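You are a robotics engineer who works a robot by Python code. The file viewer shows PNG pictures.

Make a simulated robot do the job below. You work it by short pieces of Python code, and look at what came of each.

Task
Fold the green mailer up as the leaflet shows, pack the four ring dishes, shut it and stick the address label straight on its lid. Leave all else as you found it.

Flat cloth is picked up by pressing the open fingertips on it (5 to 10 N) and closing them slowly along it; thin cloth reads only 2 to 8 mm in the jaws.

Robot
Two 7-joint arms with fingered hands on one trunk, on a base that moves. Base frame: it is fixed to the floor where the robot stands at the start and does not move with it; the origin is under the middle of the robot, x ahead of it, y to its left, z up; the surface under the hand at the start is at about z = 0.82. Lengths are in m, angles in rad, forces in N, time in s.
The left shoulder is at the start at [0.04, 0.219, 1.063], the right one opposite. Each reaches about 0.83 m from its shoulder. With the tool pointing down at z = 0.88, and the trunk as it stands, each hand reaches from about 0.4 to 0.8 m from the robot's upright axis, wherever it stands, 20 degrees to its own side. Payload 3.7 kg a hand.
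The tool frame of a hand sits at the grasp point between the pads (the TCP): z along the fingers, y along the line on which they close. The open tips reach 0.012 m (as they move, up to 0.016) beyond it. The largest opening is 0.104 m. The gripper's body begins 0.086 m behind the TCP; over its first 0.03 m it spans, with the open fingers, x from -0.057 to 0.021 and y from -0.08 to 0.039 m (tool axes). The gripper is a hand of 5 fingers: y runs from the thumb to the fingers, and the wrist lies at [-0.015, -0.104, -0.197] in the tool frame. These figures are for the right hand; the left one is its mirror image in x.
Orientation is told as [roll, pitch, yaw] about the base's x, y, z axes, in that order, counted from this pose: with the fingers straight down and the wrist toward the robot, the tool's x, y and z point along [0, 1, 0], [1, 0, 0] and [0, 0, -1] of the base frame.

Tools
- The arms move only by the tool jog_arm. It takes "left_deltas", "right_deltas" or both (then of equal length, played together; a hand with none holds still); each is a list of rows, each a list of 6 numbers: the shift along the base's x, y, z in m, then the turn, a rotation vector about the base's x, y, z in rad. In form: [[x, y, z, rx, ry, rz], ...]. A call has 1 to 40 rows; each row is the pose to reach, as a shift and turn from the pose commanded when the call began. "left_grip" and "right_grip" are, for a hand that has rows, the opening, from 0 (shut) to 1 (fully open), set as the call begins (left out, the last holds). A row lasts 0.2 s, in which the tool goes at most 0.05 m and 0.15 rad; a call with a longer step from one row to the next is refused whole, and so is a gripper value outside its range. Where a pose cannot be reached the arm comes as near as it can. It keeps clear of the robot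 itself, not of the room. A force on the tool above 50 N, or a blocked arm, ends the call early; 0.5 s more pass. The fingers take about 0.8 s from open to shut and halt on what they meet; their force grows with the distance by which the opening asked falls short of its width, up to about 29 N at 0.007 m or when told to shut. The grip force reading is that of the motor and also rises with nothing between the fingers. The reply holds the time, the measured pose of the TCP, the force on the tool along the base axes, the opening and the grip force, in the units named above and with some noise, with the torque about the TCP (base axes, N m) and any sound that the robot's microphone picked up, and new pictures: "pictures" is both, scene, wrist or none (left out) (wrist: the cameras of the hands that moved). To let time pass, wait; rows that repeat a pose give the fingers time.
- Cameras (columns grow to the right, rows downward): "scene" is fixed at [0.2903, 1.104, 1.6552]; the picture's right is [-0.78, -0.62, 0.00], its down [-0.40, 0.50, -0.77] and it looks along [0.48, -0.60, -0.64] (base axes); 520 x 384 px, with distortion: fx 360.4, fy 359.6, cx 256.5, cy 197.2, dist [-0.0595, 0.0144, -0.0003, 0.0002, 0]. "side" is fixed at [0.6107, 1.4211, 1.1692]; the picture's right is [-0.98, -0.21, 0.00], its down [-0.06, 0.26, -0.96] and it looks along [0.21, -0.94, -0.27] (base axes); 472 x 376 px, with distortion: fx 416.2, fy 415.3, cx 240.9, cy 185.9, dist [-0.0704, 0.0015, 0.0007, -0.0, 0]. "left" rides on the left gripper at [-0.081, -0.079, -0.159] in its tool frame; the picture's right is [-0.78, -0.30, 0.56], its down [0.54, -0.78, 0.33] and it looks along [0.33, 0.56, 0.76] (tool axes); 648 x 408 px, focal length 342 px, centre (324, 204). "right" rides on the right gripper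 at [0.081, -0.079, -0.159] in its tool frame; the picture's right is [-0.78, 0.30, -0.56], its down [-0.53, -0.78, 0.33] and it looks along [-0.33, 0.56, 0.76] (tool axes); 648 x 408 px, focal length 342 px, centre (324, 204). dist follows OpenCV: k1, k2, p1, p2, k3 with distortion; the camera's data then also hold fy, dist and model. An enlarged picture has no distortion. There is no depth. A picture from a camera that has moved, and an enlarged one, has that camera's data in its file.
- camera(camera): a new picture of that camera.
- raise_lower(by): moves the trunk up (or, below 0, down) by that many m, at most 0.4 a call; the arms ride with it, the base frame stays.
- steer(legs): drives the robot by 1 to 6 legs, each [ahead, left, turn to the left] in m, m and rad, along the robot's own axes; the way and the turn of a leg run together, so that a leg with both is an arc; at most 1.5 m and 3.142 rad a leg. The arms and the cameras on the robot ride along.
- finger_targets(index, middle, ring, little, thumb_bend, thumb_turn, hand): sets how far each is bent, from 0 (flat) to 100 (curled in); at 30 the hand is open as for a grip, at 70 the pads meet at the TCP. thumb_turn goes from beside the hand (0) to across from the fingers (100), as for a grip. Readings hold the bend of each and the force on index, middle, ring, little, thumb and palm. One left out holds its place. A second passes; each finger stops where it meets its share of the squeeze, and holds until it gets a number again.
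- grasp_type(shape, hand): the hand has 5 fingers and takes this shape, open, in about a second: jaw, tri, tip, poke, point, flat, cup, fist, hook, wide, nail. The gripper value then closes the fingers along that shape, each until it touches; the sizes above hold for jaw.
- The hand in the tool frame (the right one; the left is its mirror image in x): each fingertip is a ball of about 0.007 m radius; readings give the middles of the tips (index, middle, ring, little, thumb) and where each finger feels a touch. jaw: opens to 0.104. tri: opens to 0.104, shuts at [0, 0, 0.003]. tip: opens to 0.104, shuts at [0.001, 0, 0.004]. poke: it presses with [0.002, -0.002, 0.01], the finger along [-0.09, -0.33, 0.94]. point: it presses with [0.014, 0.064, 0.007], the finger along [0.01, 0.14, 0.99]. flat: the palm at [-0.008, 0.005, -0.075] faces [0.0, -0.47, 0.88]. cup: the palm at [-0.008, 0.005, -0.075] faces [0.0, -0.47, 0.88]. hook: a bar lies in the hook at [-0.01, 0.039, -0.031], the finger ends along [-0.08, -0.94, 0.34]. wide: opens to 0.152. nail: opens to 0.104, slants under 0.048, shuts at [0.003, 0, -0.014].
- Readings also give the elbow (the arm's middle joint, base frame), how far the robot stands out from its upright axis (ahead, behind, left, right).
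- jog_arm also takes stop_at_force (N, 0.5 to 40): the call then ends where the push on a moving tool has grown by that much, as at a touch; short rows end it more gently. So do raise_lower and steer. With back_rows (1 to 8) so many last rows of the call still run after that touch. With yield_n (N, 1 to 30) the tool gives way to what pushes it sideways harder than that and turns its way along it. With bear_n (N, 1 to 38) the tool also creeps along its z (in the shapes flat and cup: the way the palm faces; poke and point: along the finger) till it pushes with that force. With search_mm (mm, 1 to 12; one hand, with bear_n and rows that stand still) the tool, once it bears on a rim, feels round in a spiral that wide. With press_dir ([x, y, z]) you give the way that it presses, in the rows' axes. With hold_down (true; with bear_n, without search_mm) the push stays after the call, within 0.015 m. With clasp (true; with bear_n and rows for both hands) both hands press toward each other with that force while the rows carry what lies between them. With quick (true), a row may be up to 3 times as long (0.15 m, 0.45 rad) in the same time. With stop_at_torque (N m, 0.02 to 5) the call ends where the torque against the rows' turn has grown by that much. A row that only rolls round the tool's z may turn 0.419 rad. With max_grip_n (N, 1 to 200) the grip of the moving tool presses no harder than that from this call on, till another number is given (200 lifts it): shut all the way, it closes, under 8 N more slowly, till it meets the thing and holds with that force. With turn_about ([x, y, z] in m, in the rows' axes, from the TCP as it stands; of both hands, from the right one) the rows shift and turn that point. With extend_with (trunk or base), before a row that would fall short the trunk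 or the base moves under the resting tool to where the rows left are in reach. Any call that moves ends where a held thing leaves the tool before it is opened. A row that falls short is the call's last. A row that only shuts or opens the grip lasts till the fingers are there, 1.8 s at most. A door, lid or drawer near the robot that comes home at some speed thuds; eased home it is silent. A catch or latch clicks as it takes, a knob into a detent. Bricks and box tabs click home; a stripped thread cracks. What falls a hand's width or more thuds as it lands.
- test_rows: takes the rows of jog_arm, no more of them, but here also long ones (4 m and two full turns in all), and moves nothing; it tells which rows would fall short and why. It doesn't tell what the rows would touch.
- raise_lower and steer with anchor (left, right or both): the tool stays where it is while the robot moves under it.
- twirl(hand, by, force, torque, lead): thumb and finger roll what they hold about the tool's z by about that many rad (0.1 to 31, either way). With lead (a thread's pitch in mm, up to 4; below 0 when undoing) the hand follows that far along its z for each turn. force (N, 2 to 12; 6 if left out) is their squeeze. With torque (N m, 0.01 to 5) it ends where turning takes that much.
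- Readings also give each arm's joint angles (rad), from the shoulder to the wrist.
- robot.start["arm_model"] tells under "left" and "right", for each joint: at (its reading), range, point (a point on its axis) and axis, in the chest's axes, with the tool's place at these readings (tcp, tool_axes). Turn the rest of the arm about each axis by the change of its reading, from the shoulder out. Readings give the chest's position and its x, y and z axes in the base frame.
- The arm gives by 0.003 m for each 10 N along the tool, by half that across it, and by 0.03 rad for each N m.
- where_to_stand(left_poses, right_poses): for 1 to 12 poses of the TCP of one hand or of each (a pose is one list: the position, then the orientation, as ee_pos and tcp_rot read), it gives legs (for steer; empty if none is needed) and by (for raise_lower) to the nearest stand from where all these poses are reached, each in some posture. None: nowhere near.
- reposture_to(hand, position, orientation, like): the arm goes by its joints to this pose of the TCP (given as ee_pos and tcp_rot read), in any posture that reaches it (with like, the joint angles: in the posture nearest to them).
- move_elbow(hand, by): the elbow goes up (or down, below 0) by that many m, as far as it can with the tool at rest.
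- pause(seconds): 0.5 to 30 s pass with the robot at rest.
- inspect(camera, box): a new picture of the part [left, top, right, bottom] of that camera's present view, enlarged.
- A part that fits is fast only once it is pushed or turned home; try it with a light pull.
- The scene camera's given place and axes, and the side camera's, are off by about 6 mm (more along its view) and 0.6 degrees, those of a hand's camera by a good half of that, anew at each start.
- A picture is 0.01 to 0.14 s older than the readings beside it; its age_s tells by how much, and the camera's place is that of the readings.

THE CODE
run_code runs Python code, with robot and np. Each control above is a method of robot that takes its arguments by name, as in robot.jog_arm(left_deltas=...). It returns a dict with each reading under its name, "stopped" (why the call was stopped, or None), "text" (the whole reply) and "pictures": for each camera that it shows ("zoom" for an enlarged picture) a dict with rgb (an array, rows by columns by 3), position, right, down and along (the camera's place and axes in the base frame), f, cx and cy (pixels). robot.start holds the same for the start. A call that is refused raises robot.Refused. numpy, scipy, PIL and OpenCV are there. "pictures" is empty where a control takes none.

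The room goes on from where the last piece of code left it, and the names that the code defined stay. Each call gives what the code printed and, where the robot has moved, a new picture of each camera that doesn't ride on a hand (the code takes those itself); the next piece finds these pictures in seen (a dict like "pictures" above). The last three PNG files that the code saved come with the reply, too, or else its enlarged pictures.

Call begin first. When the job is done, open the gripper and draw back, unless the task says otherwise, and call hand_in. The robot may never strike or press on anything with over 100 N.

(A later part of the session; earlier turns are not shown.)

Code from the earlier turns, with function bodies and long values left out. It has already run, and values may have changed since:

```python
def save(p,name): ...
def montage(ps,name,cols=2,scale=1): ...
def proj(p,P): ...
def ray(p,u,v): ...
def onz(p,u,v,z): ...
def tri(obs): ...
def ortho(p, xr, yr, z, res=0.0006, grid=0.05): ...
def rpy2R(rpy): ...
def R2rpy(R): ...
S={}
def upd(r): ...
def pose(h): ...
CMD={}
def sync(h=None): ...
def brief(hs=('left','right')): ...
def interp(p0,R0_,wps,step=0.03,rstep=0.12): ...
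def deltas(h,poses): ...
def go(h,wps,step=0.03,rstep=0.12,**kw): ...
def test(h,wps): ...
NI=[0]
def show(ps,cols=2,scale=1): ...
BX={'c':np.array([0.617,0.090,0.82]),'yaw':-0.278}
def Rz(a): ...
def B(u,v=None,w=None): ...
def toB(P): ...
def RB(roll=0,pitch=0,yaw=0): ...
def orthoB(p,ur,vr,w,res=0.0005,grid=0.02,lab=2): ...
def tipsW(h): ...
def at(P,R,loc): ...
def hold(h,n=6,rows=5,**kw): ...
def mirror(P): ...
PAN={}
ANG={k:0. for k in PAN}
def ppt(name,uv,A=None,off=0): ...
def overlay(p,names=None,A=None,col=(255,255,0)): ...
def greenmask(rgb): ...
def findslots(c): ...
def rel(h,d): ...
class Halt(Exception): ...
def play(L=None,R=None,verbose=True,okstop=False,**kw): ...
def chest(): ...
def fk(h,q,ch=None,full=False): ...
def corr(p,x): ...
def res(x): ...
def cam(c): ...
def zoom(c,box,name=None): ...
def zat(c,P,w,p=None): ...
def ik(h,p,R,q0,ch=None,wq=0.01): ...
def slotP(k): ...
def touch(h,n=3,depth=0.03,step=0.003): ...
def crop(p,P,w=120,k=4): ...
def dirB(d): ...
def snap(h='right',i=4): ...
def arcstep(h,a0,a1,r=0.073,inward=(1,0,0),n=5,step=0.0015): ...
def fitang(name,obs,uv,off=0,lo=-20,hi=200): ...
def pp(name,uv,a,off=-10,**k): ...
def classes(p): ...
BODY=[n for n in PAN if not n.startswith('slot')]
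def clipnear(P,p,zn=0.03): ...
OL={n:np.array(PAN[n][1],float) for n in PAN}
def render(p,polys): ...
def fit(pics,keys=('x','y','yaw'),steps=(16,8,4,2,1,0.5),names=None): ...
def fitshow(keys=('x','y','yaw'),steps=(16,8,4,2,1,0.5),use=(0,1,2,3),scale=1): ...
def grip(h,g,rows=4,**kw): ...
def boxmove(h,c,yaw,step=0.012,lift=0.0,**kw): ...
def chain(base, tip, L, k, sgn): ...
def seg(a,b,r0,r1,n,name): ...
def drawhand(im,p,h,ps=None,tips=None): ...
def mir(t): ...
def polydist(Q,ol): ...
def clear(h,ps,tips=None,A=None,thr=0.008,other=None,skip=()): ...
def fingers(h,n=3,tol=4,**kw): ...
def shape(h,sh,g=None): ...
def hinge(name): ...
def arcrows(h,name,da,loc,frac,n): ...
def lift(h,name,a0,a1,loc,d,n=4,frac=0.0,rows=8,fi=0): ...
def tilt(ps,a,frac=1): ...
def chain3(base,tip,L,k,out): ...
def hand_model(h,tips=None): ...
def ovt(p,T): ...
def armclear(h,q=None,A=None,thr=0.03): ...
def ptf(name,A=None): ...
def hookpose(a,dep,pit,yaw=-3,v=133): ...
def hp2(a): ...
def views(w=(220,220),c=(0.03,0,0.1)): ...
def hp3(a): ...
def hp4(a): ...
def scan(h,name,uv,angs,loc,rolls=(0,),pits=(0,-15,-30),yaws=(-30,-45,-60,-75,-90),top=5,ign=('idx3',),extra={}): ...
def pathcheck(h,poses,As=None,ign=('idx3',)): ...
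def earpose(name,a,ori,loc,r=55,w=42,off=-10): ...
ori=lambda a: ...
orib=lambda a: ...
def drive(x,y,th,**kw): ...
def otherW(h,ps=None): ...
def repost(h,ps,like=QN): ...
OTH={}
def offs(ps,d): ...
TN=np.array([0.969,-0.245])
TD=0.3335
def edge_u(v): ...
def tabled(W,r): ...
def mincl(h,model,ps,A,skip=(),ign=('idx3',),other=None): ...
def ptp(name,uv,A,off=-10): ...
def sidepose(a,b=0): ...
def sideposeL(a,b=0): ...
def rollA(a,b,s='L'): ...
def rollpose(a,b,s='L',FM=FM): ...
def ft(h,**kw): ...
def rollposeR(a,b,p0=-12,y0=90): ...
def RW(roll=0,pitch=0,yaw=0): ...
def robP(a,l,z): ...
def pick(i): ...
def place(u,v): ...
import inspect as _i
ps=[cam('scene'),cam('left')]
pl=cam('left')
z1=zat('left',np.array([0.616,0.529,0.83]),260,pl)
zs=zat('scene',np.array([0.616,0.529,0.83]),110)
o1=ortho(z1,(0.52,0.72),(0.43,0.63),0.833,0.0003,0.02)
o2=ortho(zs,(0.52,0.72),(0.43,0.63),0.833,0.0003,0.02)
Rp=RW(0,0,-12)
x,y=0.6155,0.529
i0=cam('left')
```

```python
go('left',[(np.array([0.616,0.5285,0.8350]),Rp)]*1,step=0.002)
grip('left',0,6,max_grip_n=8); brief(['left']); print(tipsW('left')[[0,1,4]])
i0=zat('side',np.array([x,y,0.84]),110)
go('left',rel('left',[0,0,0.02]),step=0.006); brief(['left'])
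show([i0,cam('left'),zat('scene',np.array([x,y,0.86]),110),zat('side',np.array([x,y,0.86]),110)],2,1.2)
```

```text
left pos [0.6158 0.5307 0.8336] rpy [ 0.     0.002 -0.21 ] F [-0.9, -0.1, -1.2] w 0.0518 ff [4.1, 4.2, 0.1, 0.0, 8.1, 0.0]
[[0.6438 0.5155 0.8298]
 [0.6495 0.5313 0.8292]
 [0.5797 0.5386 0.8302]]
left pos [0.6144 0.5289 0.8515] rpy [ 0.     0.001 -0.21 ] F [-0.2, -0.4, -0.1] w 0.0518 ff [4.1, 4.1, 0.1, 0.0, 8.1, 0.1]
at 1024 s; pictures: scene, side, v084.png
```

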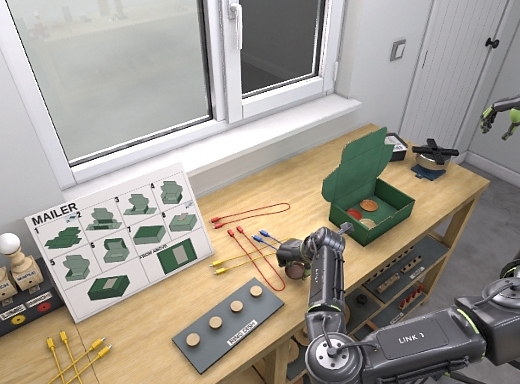

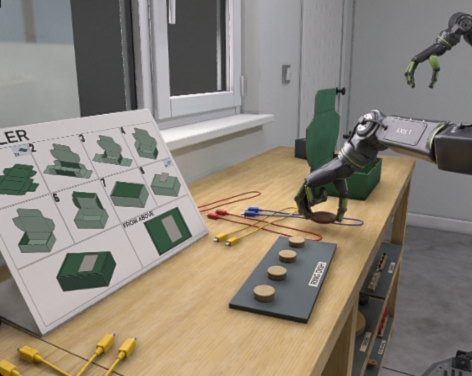

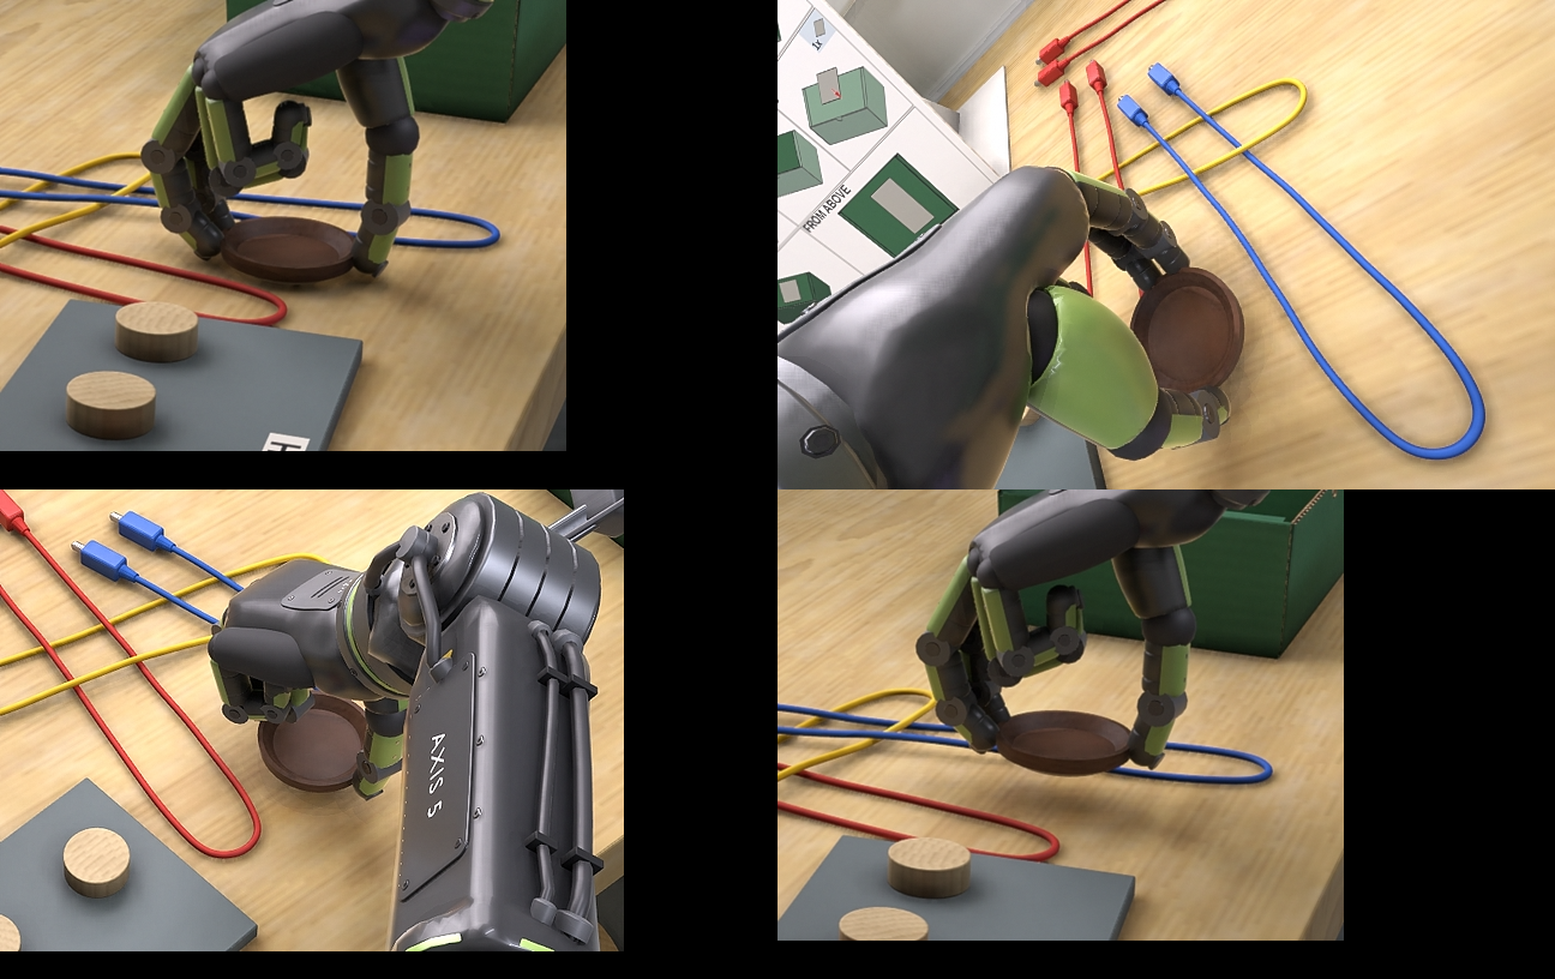

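```python
u,v=-0.026,-0.04
Rp=RB(0,0,-90)
go('left',rel('left',[0,0,0.10]),step=0.02)
way=[(B(-0.03,0.3,0.14),RB(0,0,-55)),(B(-0.03,v,0.135),Rp),(B(u,v,0.11),Rp)]
c,ok=pathcheck('left',interp(*CMD['left'],way,0.02)); assert ok and c>0.003
go('left',way,step=0.022,rstep=0.1); brief(['left']); print(armclear('left'))
pl=cam('left')
show([pl,orthoB(pl,(-0.1,0.1),(-0.14,0.14),0.015,0.0004),zat('scene',B(0,0,0.05),150)],3,1)
```

```text
check left 39.5 ('mid3-inR', 28) every row is in reach
left pos [0.5125 0.1368 0.9276] rpy [-0.004  0.005 -1.842] F [0.2, 0.4, 0.0] w 0.0515 ff [4.3, 3.8, 0.1, 0.0, 8.0, 0.0]
{}
at 1032 s; pictures: scene, side
```

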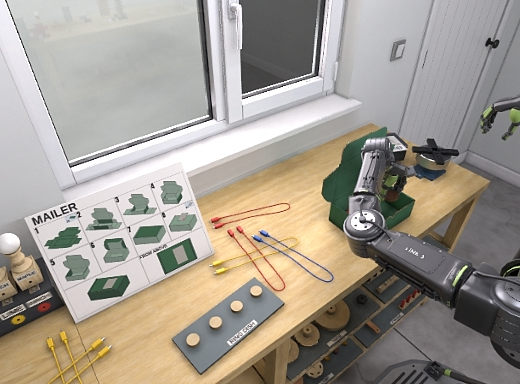

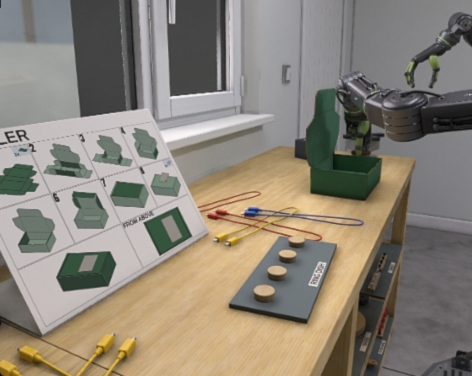

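```python
import os
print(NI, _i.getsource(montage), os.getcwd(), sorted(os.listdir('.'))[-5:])
pl=cam('left')
show([pl,orthoB(pl,(-0.1,0.1),(-0.14,0.14),0.015,0.0004)],2,1)
```

```text
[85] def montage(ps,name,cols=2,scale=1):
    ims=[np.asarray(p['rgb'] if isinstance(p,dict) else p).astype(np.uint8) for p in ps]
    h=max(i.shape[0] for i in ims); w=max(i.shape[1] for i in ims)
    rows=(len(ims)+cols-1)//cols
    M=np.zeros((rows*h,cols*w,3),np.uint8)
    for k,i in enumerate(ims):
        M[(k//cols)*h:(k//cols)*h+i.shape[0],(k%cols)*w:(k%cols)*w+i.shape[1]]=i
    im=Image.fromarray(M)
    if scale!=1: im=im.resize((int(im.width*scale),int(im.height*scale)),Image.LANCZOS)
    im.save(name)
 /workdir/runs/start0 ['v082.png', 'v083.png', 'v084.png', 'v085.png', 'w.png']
at 1032 s; pictures: v086.png
```

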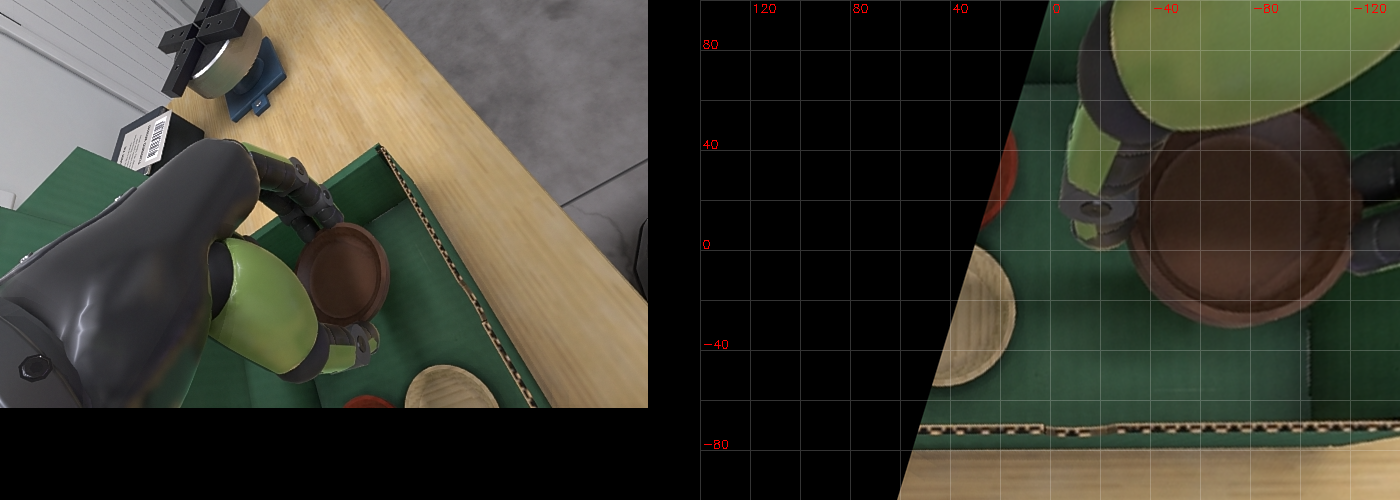

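```python
u,v=-0.027,-0.042
go('left',(B(u,v,0.026),Rp),step=0.012); brief(['left'])
go('left',(B(u,v,0.0125),Rp),step=0.0015,stop_at_force=1.5,okstop=True); print('down at',toB(pose('left')[0]),S['left_contact_force'])
i1=cam('left')
grip('left',0.74,6); brief(['left']); print(toB(tipsW('left')))
i2=cam('left')
go('left',rel('left',[0,0,0.02]),step=0.005); brief(['left'])
i3=cam('left')
show([i1,i2,i3],2,1.2)
```

```text
left pos [0.5097 0.1342 0.8436] rpy [-0.004  0.004 -1.842] F [-0.3, 0.2, 0.2] w 0.0514 ff [4.0, 4.6, 0.1, 0.1, 8.4, 0.0]
  >> stopped in row 9 (left hand): the force on the tool changed by as much as was asked; the commanded pose now lies on the row's line, as far along as the tool got
down at [-0.0288 -0.0437  0.0145] [0.1, 0.3, 1.5]
left pos [0.5078 0.1329 0.835 ] rpy [-0.001  0.003 -1.842] F [1.0, 0.1, 1.6] w 0.0767 ff [0.0, 1.6, 0.1, 0.0, 0.0, 0.1]
[[-0.0374 -0.0903  0.0107]
 [-0.0195 -0.0895  0.0102]
 [-0.0038 -0.0364  0.0704]
 [ 0.0087 -0.0359  0.0766]
 [-0.0283  0.0024  0.0121]]
left pos [0.5101 0.1342 0.853 ] rpy [-0.001  0.004 -1.842] F [0.4, -0.1, -0.9] w 0.0762 ff [0.1, 0.0, 0.1, 0.0, 0.0, 0.0]
at 1039 s; pictures: scene, side, v087.png
```

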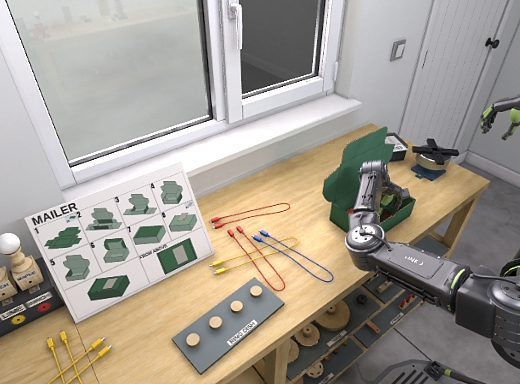

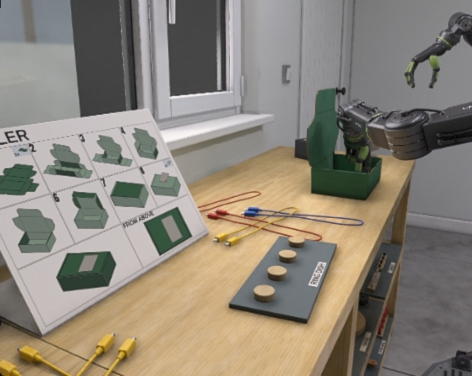

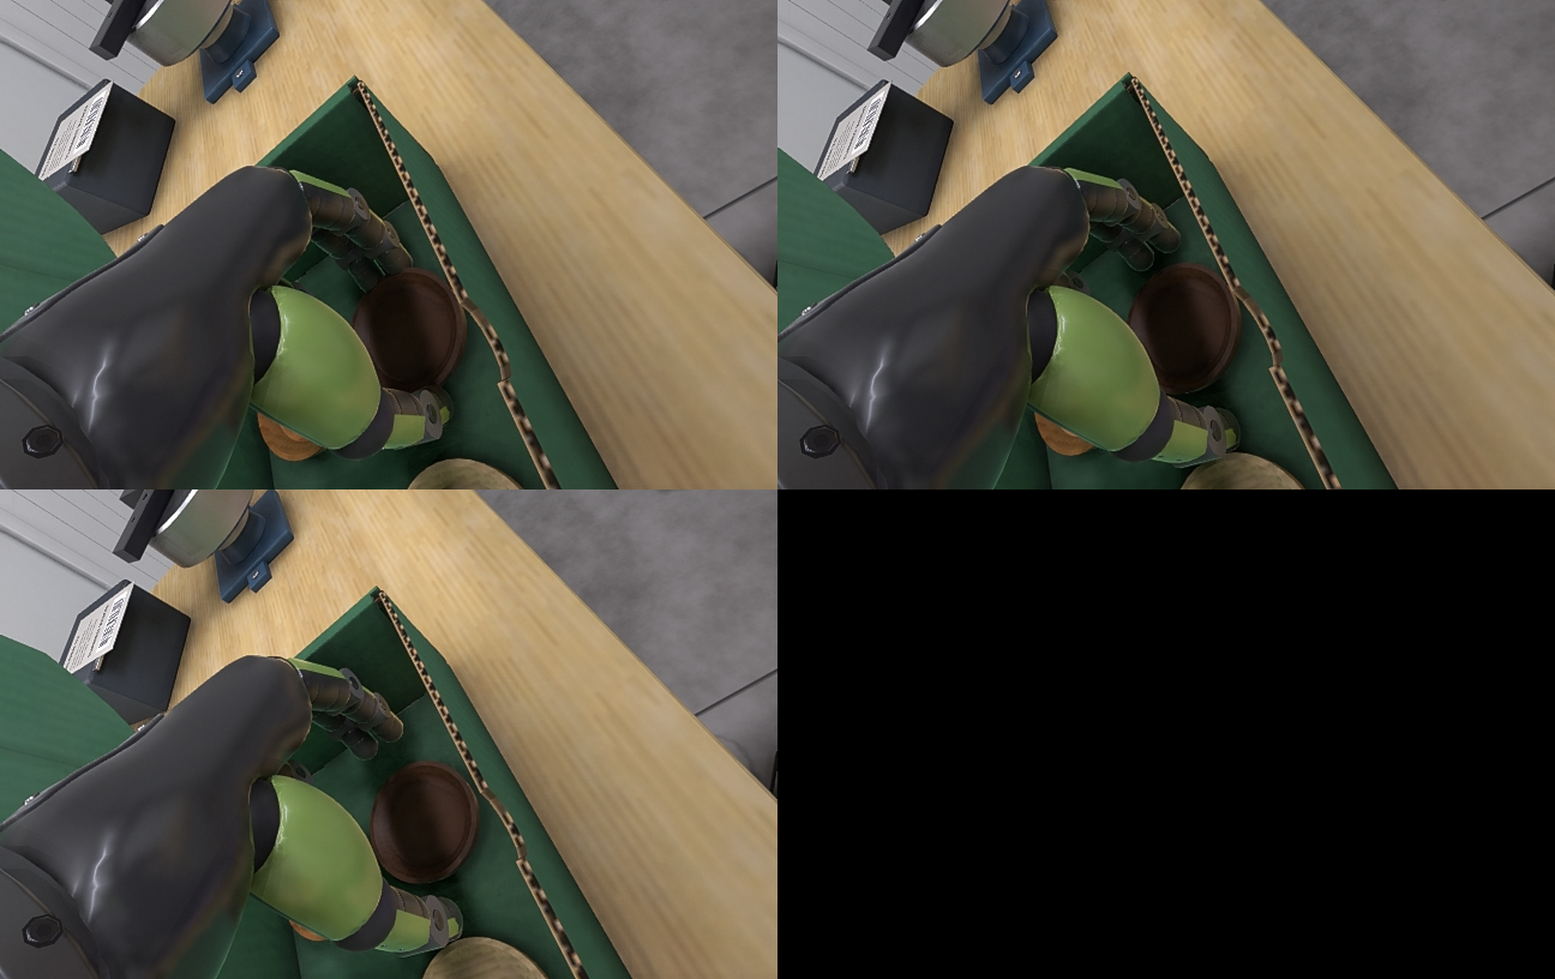

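```python
go('left',[(B(-0.025,v,0.13),Rp)],step=0.02)
way=[(B(-0.03,0.05,0.15),Rp)]
go('left',way,step=0.03)
pl=cam('left')
way=[(B(-0.03,0.3,0.16),RB(0,0,-55))]
go('left',way,step=0.03,left_grip=0.4,max_grip_n=200)
zl=zoom('scene',[20,160,220,320])
show([pl,zat('scene',B(0,0,0.06),150),zl],2,1.3)
```

```text
at 1044 s; pictures: scene, side, v088.png
```

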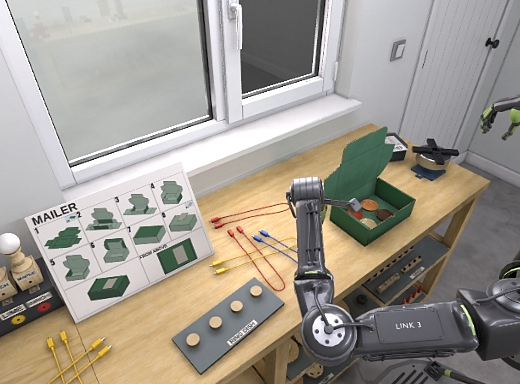

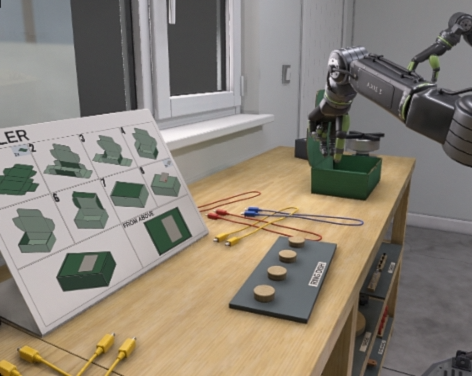

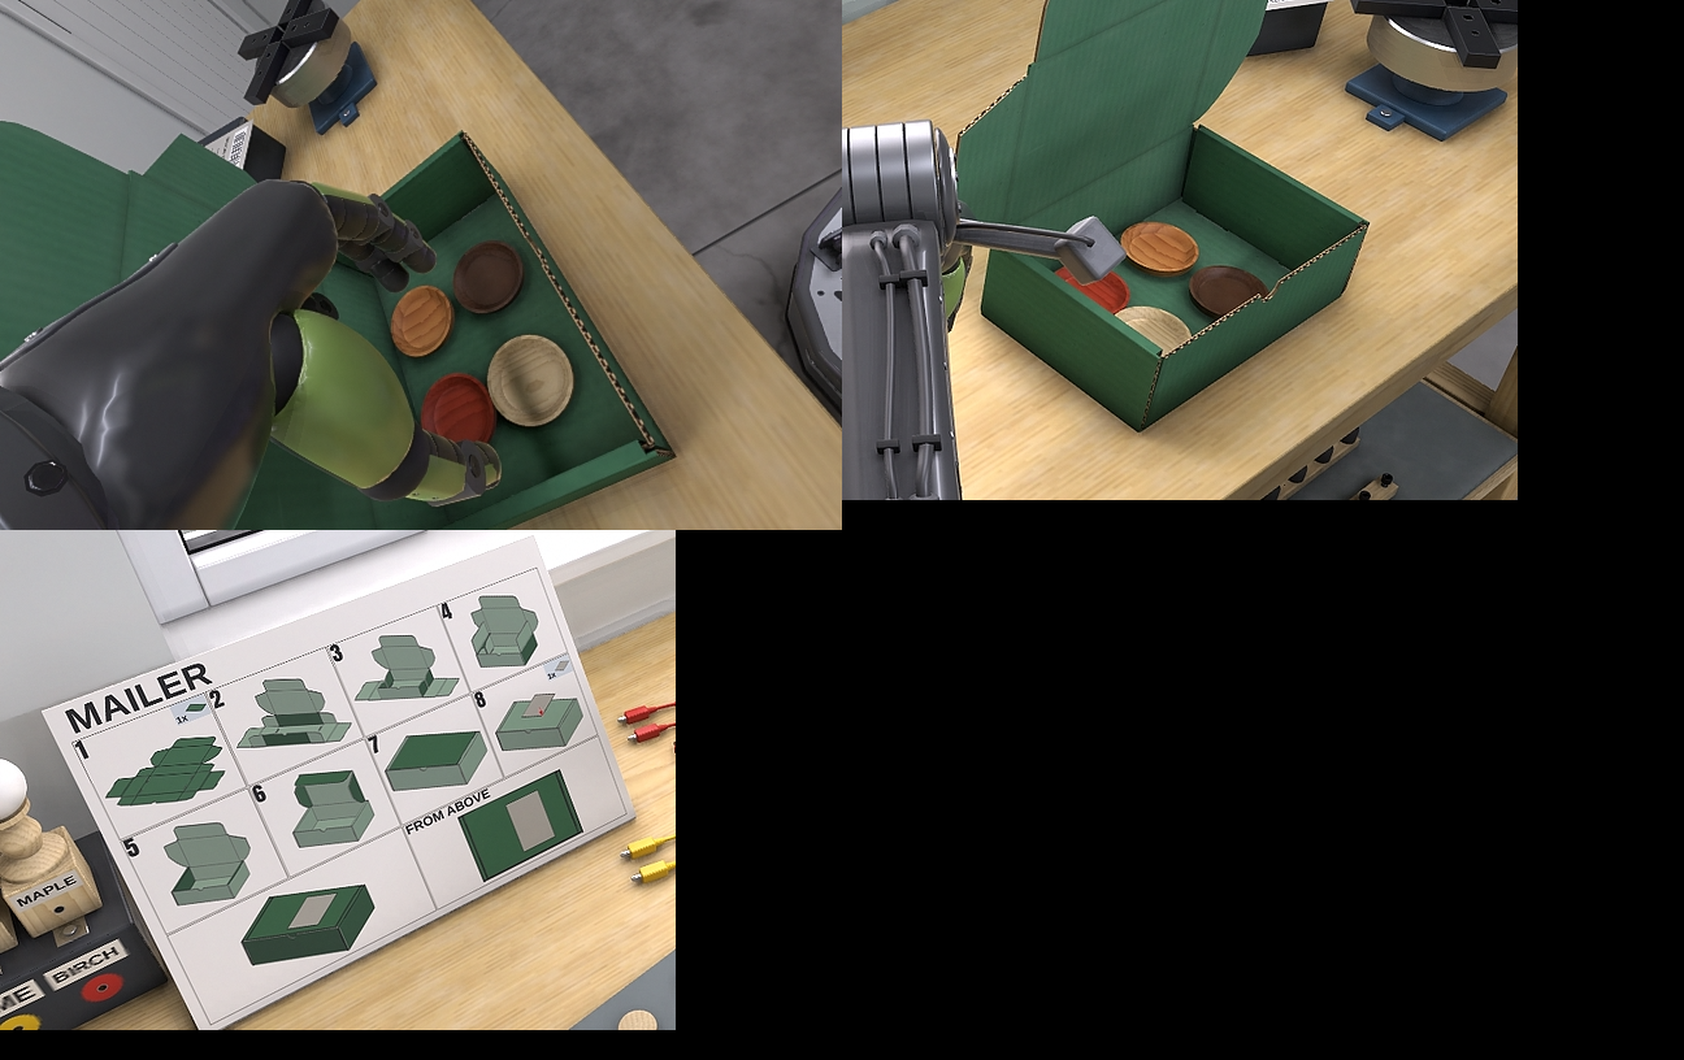

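```python
a=zoom('scene',[85,220,180,285]); b=zoom('scene',[140,195,225,290]); c=zoom('scene',[70,255,150,315]); d=zoom('side',[60,160,210,330])
show([a,b,c,d],2,1.3)
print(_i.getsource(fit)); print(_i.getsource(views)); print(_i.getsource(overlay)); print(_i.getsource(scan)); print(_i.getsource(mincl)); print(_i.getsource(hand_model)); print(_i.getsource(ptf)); print(PAN); print(ANG); print(OL)
```

```text
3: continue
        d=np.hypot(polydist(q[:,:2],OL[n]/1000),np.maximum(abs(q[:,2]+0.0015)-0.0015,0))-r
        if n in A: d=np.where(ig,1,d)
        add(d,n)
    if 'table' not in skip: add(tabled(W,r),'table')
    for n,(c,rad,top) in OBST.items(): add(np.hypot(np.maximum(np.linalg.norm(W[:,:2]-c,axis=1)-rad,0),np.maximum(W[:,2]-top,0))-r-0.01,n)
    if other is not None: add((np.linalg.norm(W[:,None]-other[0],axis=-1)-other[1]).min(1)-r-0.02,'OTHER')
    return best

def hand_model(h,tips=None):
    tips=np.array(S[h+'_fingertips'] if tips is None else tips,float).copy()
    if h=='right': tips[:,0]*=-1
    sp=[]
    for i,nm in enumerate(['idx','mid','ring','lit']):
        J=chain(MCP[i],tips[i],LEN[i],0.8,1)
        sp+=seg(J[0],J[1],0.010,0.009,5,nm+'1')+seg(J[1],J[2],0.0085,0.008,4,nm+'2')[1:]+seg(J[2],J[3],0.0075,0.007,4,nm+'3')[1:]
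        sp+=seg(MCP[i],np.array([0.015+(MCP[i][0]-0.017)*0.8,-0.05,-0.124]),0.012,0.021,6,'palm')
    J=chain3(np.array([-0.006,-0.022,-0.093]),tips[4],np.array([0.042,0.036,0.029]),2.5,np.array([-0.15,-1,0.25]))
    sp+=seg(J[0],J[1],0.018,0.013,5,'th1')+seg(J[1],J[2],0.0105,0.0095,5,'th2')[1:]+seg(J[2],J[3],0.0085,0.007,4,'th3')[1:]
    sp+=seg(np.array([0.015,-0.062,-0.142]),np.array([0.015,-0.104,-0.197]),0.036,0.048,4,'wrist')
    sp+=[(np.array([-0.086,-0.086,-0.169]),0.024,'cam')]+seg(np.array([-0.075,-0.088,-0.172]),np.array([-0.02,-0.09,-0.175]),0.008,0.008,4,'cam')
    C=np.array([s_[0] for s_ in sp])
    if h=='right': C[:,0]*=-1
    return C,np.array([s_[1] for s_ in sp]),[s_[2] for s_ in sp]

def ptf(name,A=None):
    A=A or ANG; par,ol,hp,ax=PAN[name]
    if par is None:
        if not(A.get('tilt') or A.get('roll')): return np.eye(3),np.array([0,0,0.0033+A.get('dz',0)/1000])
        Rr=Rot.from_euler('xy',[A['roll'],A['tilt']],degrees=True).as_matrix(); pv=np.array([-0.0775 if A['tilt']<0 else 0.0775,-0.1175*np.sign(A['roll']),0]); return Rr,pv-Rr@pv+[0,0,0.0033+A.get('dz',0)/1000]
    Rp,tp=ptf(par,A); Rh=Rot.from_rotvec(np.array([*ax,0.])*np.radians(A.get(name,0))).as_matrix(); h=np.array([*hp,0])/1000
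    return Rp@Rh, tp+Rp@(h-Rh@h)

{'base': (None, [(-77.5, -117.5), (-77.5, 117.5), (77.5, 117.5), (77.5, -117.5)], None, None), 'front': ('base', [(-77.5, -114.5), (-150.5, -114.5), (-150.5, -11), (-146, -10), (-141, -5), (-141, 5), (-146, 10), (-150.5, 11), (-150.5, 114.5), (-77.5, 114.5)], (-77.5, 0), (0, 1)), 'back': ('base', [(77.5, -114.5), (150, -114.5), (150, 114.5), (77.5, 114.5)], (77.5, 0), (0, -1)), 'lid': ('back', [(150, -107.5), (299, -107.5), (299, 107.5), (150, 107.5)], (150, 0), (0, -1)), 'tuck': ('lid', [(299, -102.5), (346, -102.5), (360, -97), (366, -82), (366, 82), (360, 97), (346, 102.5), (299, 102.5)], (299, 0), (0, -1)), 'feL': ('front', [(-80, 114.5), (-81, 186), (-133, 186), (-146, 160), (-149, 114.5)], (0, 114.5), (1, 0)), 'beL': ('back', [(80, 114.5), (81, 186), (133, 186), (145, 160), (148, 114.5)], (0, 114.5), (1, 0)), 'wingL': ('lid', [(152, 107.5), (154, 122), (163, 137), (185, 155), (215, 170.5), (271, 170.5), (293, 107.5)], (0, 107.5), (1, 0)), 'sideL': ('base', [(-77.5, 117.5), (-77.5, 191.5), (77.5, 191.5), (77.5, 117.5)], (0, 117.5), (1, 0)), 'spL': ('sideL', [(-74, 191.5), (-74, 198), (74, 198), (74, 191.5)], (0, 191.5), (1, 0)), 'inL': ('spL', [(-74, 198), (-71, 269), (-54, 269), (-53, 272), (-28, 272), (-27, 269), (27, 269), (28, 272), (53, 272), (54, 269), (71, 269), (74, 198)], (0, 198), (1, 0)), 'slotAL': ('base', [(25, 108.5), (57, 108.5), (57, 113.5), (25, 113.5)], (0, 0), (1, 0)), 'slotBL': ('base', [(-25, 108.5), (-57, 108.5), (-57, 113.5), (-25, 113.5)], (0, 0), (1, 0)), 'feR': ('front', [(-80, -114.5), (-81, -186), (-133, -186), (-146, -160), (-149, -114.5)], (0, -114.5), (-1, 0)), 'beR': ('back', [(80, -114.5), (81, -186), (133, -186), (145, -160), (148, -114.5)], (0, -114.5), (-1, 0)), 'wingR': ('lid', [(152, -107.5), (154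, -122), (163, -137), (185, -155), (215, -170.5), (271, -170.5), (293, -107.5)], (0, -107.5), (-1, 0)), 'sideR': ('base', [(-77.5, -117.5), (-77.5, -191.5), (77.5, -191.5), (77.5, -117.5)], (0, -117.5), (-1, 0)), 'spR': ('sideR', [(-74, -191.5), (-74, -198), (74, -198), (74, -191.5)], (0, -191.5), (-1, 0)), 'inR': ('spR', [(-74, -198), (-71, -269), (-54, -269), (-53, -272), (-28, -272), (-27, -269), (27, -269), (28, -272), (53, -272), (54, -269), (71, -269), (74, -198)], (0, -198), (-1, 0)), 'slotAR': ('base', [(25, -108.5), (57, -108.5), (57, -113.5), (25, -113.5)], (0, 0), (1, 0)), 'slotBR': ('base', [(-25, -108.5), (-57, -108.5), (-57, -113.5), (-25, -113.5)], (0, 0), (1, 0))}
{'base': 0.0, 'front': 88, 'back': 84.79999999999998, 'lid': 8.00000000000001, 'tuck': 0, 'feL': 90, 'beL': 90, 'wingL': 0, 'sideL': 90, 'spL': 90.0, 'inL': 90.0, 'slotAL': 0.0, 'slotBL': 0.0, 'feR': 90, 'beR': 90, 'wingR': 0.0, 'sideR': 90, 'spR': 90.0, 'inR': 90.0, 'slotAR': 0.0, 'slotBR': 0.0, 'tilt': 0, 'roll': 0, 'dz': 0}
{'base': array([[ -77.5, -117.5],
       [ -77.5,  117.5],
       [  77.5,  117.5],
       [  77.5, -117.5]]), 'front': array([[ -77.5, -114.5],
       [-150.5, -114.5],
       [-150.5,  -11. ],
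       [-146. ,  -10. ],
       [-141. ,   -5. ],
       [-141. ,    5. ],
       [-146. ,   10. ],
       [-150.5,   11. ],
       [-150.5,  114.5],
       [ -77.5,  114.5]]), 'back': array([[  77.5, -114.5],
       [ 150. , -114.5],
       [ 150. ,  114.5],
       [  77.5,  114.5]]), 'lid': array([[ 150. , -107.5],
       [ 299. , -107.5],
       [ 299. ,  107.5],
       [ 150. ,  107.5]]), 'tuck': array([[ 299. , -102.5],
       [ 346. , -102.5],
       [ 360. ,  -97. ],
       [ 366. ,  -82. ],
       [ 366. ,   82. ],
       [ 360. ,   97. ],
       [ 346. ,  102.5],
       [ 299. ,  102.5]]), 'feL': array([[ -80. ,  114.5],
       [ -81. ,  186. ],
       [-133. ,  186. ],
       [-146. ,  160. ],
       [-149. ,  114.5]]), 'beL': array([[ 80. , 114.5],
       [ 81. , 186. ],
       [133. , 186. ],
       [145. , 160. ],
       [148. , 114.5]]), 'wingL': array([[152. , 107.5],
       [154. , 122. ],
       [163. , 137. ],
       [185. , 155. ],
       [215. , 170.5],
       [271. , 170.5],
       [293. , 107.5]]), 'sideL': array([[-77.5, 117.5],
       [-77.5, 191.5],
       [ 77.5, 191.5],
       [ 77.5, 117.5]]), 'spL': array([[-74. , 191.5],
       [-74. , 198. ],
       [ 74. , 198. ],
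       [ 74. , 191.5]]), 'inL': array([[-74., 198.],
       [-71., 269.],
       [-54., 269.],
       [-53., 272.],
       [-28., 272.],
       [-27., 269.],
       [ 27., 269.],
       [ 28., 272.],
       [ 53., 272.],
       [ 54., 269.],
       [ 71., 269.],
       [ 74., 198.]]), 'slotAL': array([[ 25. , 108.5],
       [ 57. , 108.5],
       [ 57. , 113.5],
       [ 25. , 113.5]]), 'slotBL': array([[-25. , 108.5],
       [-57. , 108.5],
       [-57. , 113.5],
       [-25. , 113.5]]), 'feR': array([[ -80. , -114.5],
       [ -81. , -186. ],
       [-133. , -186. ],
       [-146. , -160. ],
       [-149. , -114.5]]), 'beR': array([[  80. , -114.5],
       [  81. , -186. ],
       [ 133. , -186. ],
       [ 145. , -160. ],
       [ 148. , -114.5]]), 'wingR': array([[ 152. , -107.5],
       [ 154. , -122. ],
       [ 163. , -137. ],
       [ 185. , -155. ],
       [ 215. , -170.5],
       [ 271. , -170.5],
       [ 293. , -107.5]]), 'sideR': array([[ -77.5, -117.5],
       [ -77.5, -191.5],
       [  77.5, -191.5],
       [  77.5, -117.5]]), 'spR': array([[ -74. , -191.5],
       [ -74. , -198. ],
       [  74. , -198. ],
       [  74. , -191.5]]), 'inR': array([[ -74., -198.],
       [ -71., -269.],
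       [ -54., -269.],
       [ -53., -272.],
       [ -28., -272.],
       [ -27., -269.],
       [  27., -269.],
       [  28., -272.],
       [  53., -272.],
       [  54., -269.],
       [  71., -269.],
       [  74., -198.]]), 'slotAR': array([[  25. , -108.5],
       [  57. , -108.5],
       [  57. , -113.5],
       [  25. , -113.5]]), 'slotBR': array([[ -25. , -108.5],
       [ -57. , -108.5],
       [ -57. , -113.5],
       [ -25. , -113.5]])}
at 1044 s; pictures: v089.png
```

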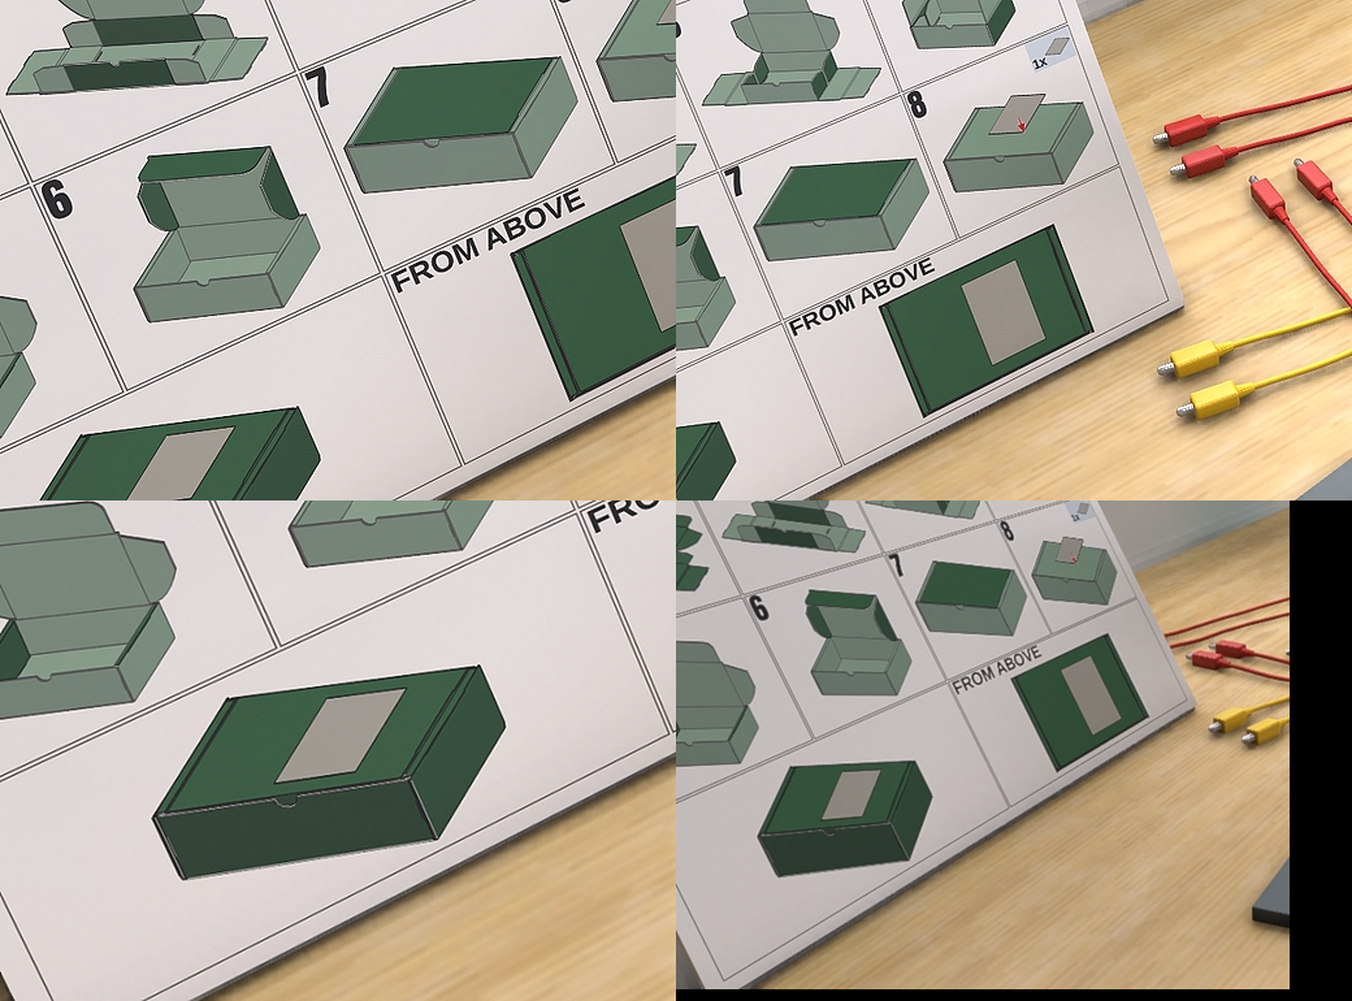

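```python
pk=(robP(0.38,0.36,1.13),RB(0,0,-10))
print(pathcheck('left',interp(*CMD['left'],[(B(-0.06,0.33,0.28),RB(0,0,-40)),pk],0.03)))
go('left',[(B(-0.06,0.33,0.28),RB(0,0,-40)),pk],step=0.04)
shape('left','jaw',0.5)
t=B(-0.515,0.0,0); print(t, t[:2]@TN[:2]-TD)
drive(t[0],t[1],BX['yaw'])
ps=views(); fit(ps[2:]+ps[:2],keys=('x','y','yaw','lid','back'),steps=(4,2,1,0.5))
show([overlay(p,BODY) for p in ps],2,1.2)
```

```text
check left 172.8 ('mid3-table', 0) every row is in reach
(0.1728, True)
[0.0513 0.3061 0.8205] -0.358805253453741
robot [0.0503, 0.3067, -0.271] None
fit c [0.5461 0.1632 0.8205] yaw -0.2600 {'lid': 7.2, 'back': 85.2}
at 1052 s; pictures: scene, side, v090.png
```

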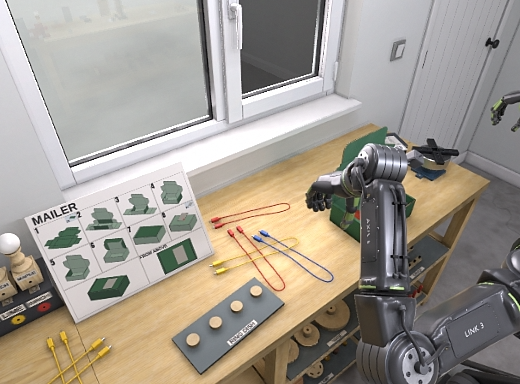

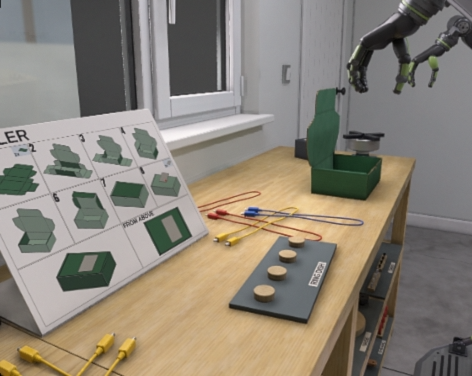

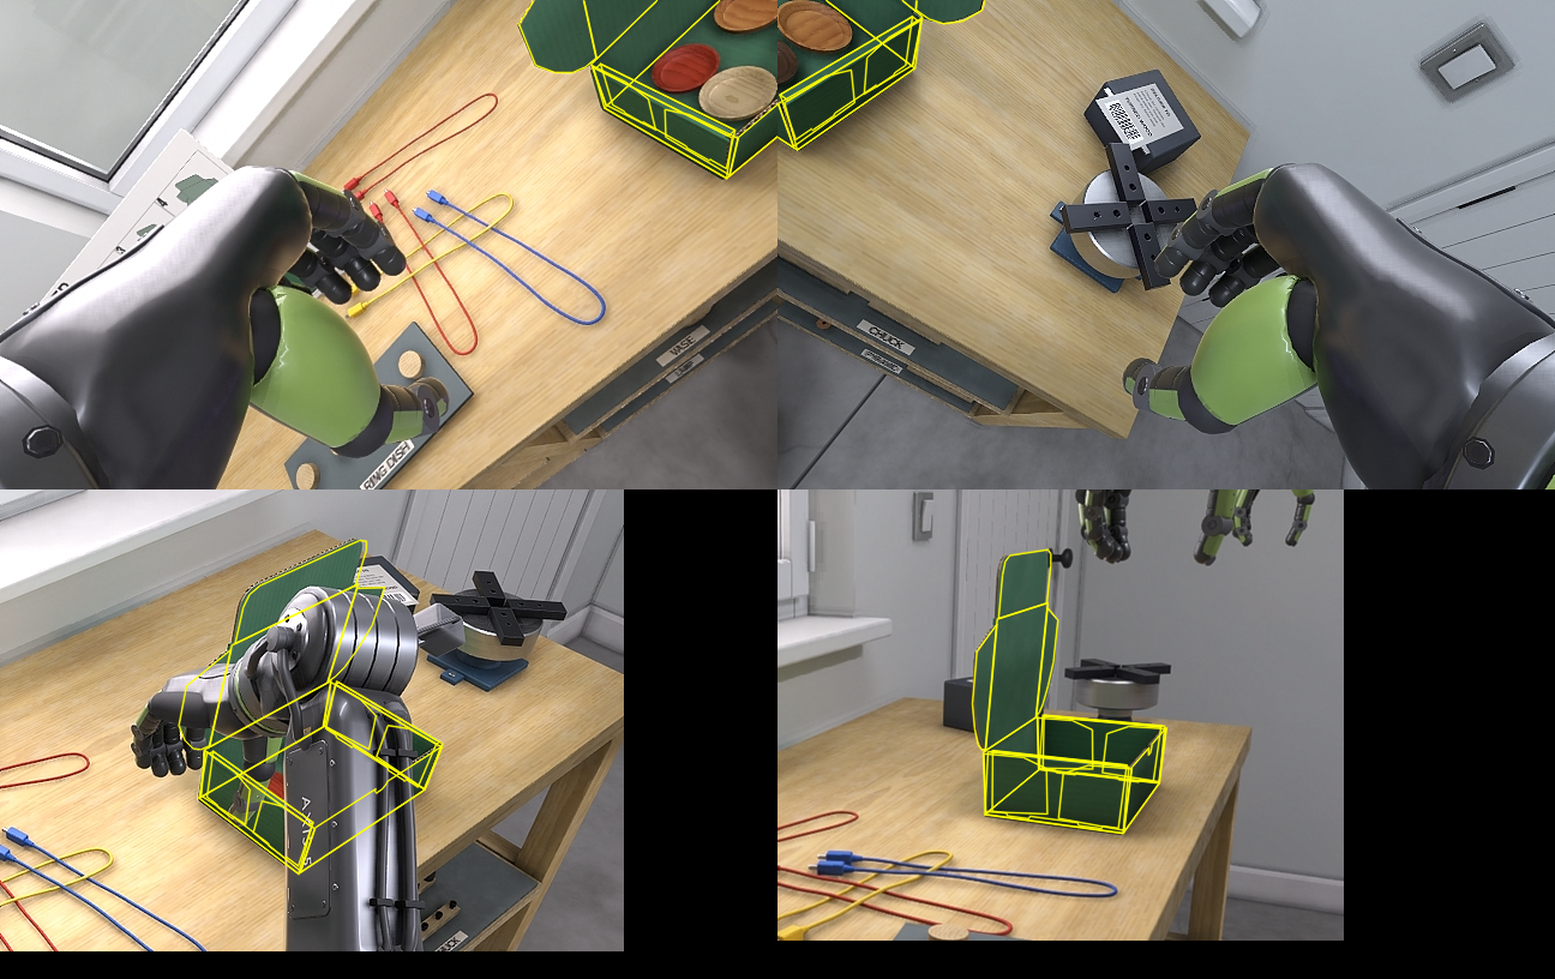

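```python
shape('right','point')
print(S['right_fingertips'],S['left_fingertips'])
PA=pp('lid',(268,106),ANG['lid'],off=-1.5); print(toB(PA))
for ro in(-90,-75,-60):
    RA=RB(ro,0,0)
    way=[(PA+dirB([0,0.14,0.03]),RA),(PA,RA)]
    ps=interp(*CMD['left'],way,0.03)
    print(ro,pathcheck('left',ps)); q,e,er=ik('left',PA,RA,np.array(S['left_joint angles'])); print(q,e,er,armclear('left',q), toB(fk('left',q,full=True)[2][3]))
OTH['left']=(PA,RB(-75,0,0))
tipR=np.array(S['right_fingertips'][0])
res=scan('right','tuck',(346,80),range(0,131,15),tipR,rolls=(0,15,30),pits=(0,-15,15),yaws=(0,15,30),top=10)
```

```text
[[0.0145, 0.063, -0.0001], [-0.0096, -0.0064, -0.0576], [-0.0251, -0.0105, -0.0632], [-0.0373, -0.0102, -0.0663], [0.0178, 0.031, -0.0271]] [[-0.0056, 0.0325, 0.0043], [0.0111, 0.0336, 0.0041], [0.0266, 0.0339, -0.0004], [0.0433, 0.0365, -0.0118], [-0.0004, -0.0338, 0.0025]]
[0.0801 0.106  0.1935]
  check left 15.5 ('th1-wingL', 59) left hand would fall short: row 7, 8, 9, 10, 11, 12, 13, 14, 15, 16, 17, 18, 19, 20, 21, 22, 23, 24, 25, 26, 27, 28, 29, 30, 31, 32, 33 (row 7: the arm is stret
-90 (0.0155, False)
[ 0.683   0.6199 -0.5662  1.4863  1.9968 -0.5547  0.4692] 3.5312855035774363e-06 4.7168766449319545e-05 {} [-0.2929  0.4071  0.1218]
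  check left 17.4 ('palm-wingL', 59) left hand would fall short: row 7, 8, 9, 10, 11, 12, 13, 14, 15, 16, 17, 18, 19, 20, 21, 22, 23, 24, 25, 26, 27, 28, 29, 30, 31, 32 (row 7: the arm is stretched
-75 (0.0174, False)
[ 0.8808  0.752  -0.7912  1.5513  1.7573 -0.5575  0.7256] 3.232231598410438e-06 3.839929970389528e-05 {} [-0.2775  0.4377  0.1735]
  check left 22.9 ('palm-wingL', 59) left hand would fall short: row 7, 8, 9, 10, 11, 12, 13, 14, 15, 16, 17, 18, 19, 20, 21, 22, 23, 24, 25, 26, 27, 28, 29, 30, 31, 32 (row 7: the arm is stretched
-60 (0.0229, False)
[ 1.021   0.7625 -0.8648  1.5941  1.4638 -0.7332  0.9325] 3.96448190132116e-06 4.2088871562918835e-05 {} [-0.2613  0.4393  0.202 ]
    (-3.1, (30, 15, 15), 'idx3-OTHER', 120)
    (-3.1, (30, 15, 0), 'idx3-OTHER', 120)
    (-3.1, (30, 0, 15), 'idx3-OTHER', 120)
    (-3.1, (30, 0, 0), 'idx3-OTHER', 120)
    (-3.1, (15, 15, 30), 'idx3-OTHER', 120)
    (-3.1, (15, 15, 15), 'idx3-OTHER', 120)
    (-3.1, (15, 15, 0), 'idx3-OTHER', 120)
    (-3.1, (15, 0, 30), 'idx3-OTHER', 120)
    (-3.1, (15, 0, 15), 'idx3-OTHER', 120)
    (-3.1, (15, 0, 0), 'idx3-OTHER', 120)
at 1054 s; pictures: scene, side
```

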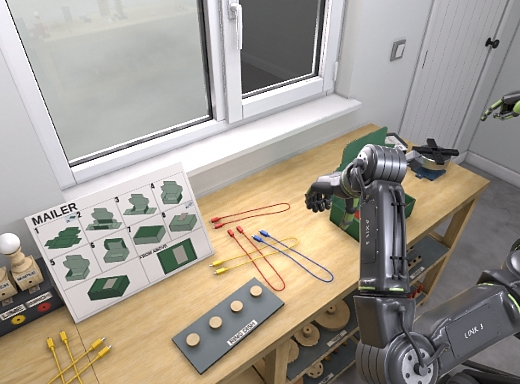

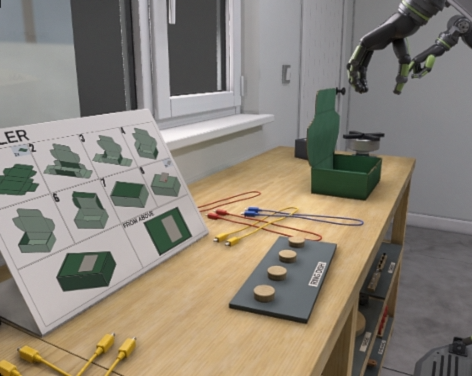

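```python
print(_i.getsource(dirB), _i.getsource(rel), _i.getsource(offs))
dB=lambda d: Rz(BX['yaw'])@np.asarray(d,float)
RA=RB(-78,0,0)
way=[(PA+dB([-0.02,0.16,0.06]),RA),(PA+dB([0,0.09,0.018]),RA),(PA,RA)]
print(pathcheck('left',interp(*CMD['left'],way,0.03)))
OTH['left']=None
res=scan('right','tuck',(346,75),range(0,131,10),tipR,rolls=(0,15,30),pits=(0,-15,15),yaws=(0,15,30),top=27)
```

```text
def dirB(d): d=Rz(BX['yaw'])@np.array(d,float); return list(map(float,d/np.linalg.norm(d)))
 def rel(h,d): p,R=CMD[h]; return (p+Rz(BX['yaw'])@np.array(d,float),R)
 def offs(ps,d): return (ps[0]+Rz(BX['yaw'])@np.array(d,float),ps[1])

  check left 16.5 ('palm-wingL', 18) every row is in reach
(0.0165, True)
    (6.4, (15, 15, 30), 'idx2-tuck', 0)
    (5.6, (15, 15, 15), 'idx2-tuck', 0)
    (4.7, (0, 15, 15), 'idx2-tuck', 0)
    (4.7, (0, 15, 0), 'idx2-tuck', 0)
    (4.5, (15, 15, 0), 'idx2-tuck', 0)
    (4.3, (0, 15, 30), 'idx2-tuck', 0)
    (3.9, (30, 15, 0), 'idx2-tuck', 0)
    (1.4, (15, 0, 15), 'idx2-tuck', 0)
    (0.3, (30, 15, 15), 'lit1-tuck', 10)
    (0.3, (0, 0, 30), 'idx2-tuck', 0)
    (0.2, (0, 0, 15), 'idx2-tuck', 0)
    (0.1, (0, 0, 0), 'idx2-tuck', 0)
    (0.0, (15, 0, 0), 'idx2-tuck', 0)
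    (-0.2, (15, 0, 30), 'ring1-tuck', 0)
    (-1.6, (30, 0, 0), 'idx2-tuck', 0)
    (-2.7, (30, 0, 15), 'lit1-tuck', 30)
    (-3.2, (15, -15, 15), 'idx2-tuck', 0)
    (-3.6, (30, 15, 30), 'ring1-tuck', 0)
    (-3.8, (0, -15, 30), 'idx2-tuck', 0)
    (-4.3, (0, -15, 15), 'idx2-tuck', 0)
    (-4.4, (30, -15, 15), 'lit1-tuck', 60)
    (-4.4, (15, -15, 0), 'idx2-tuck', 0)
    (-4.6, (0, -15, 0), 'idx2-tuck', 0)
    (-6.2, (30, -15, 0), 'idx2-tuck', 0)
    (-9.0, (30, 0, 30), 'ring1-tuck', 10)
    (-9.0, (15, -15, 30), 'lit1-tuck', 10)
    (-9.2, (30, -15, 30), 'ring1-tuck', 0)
at 1054 s; pictures: scene, side
```

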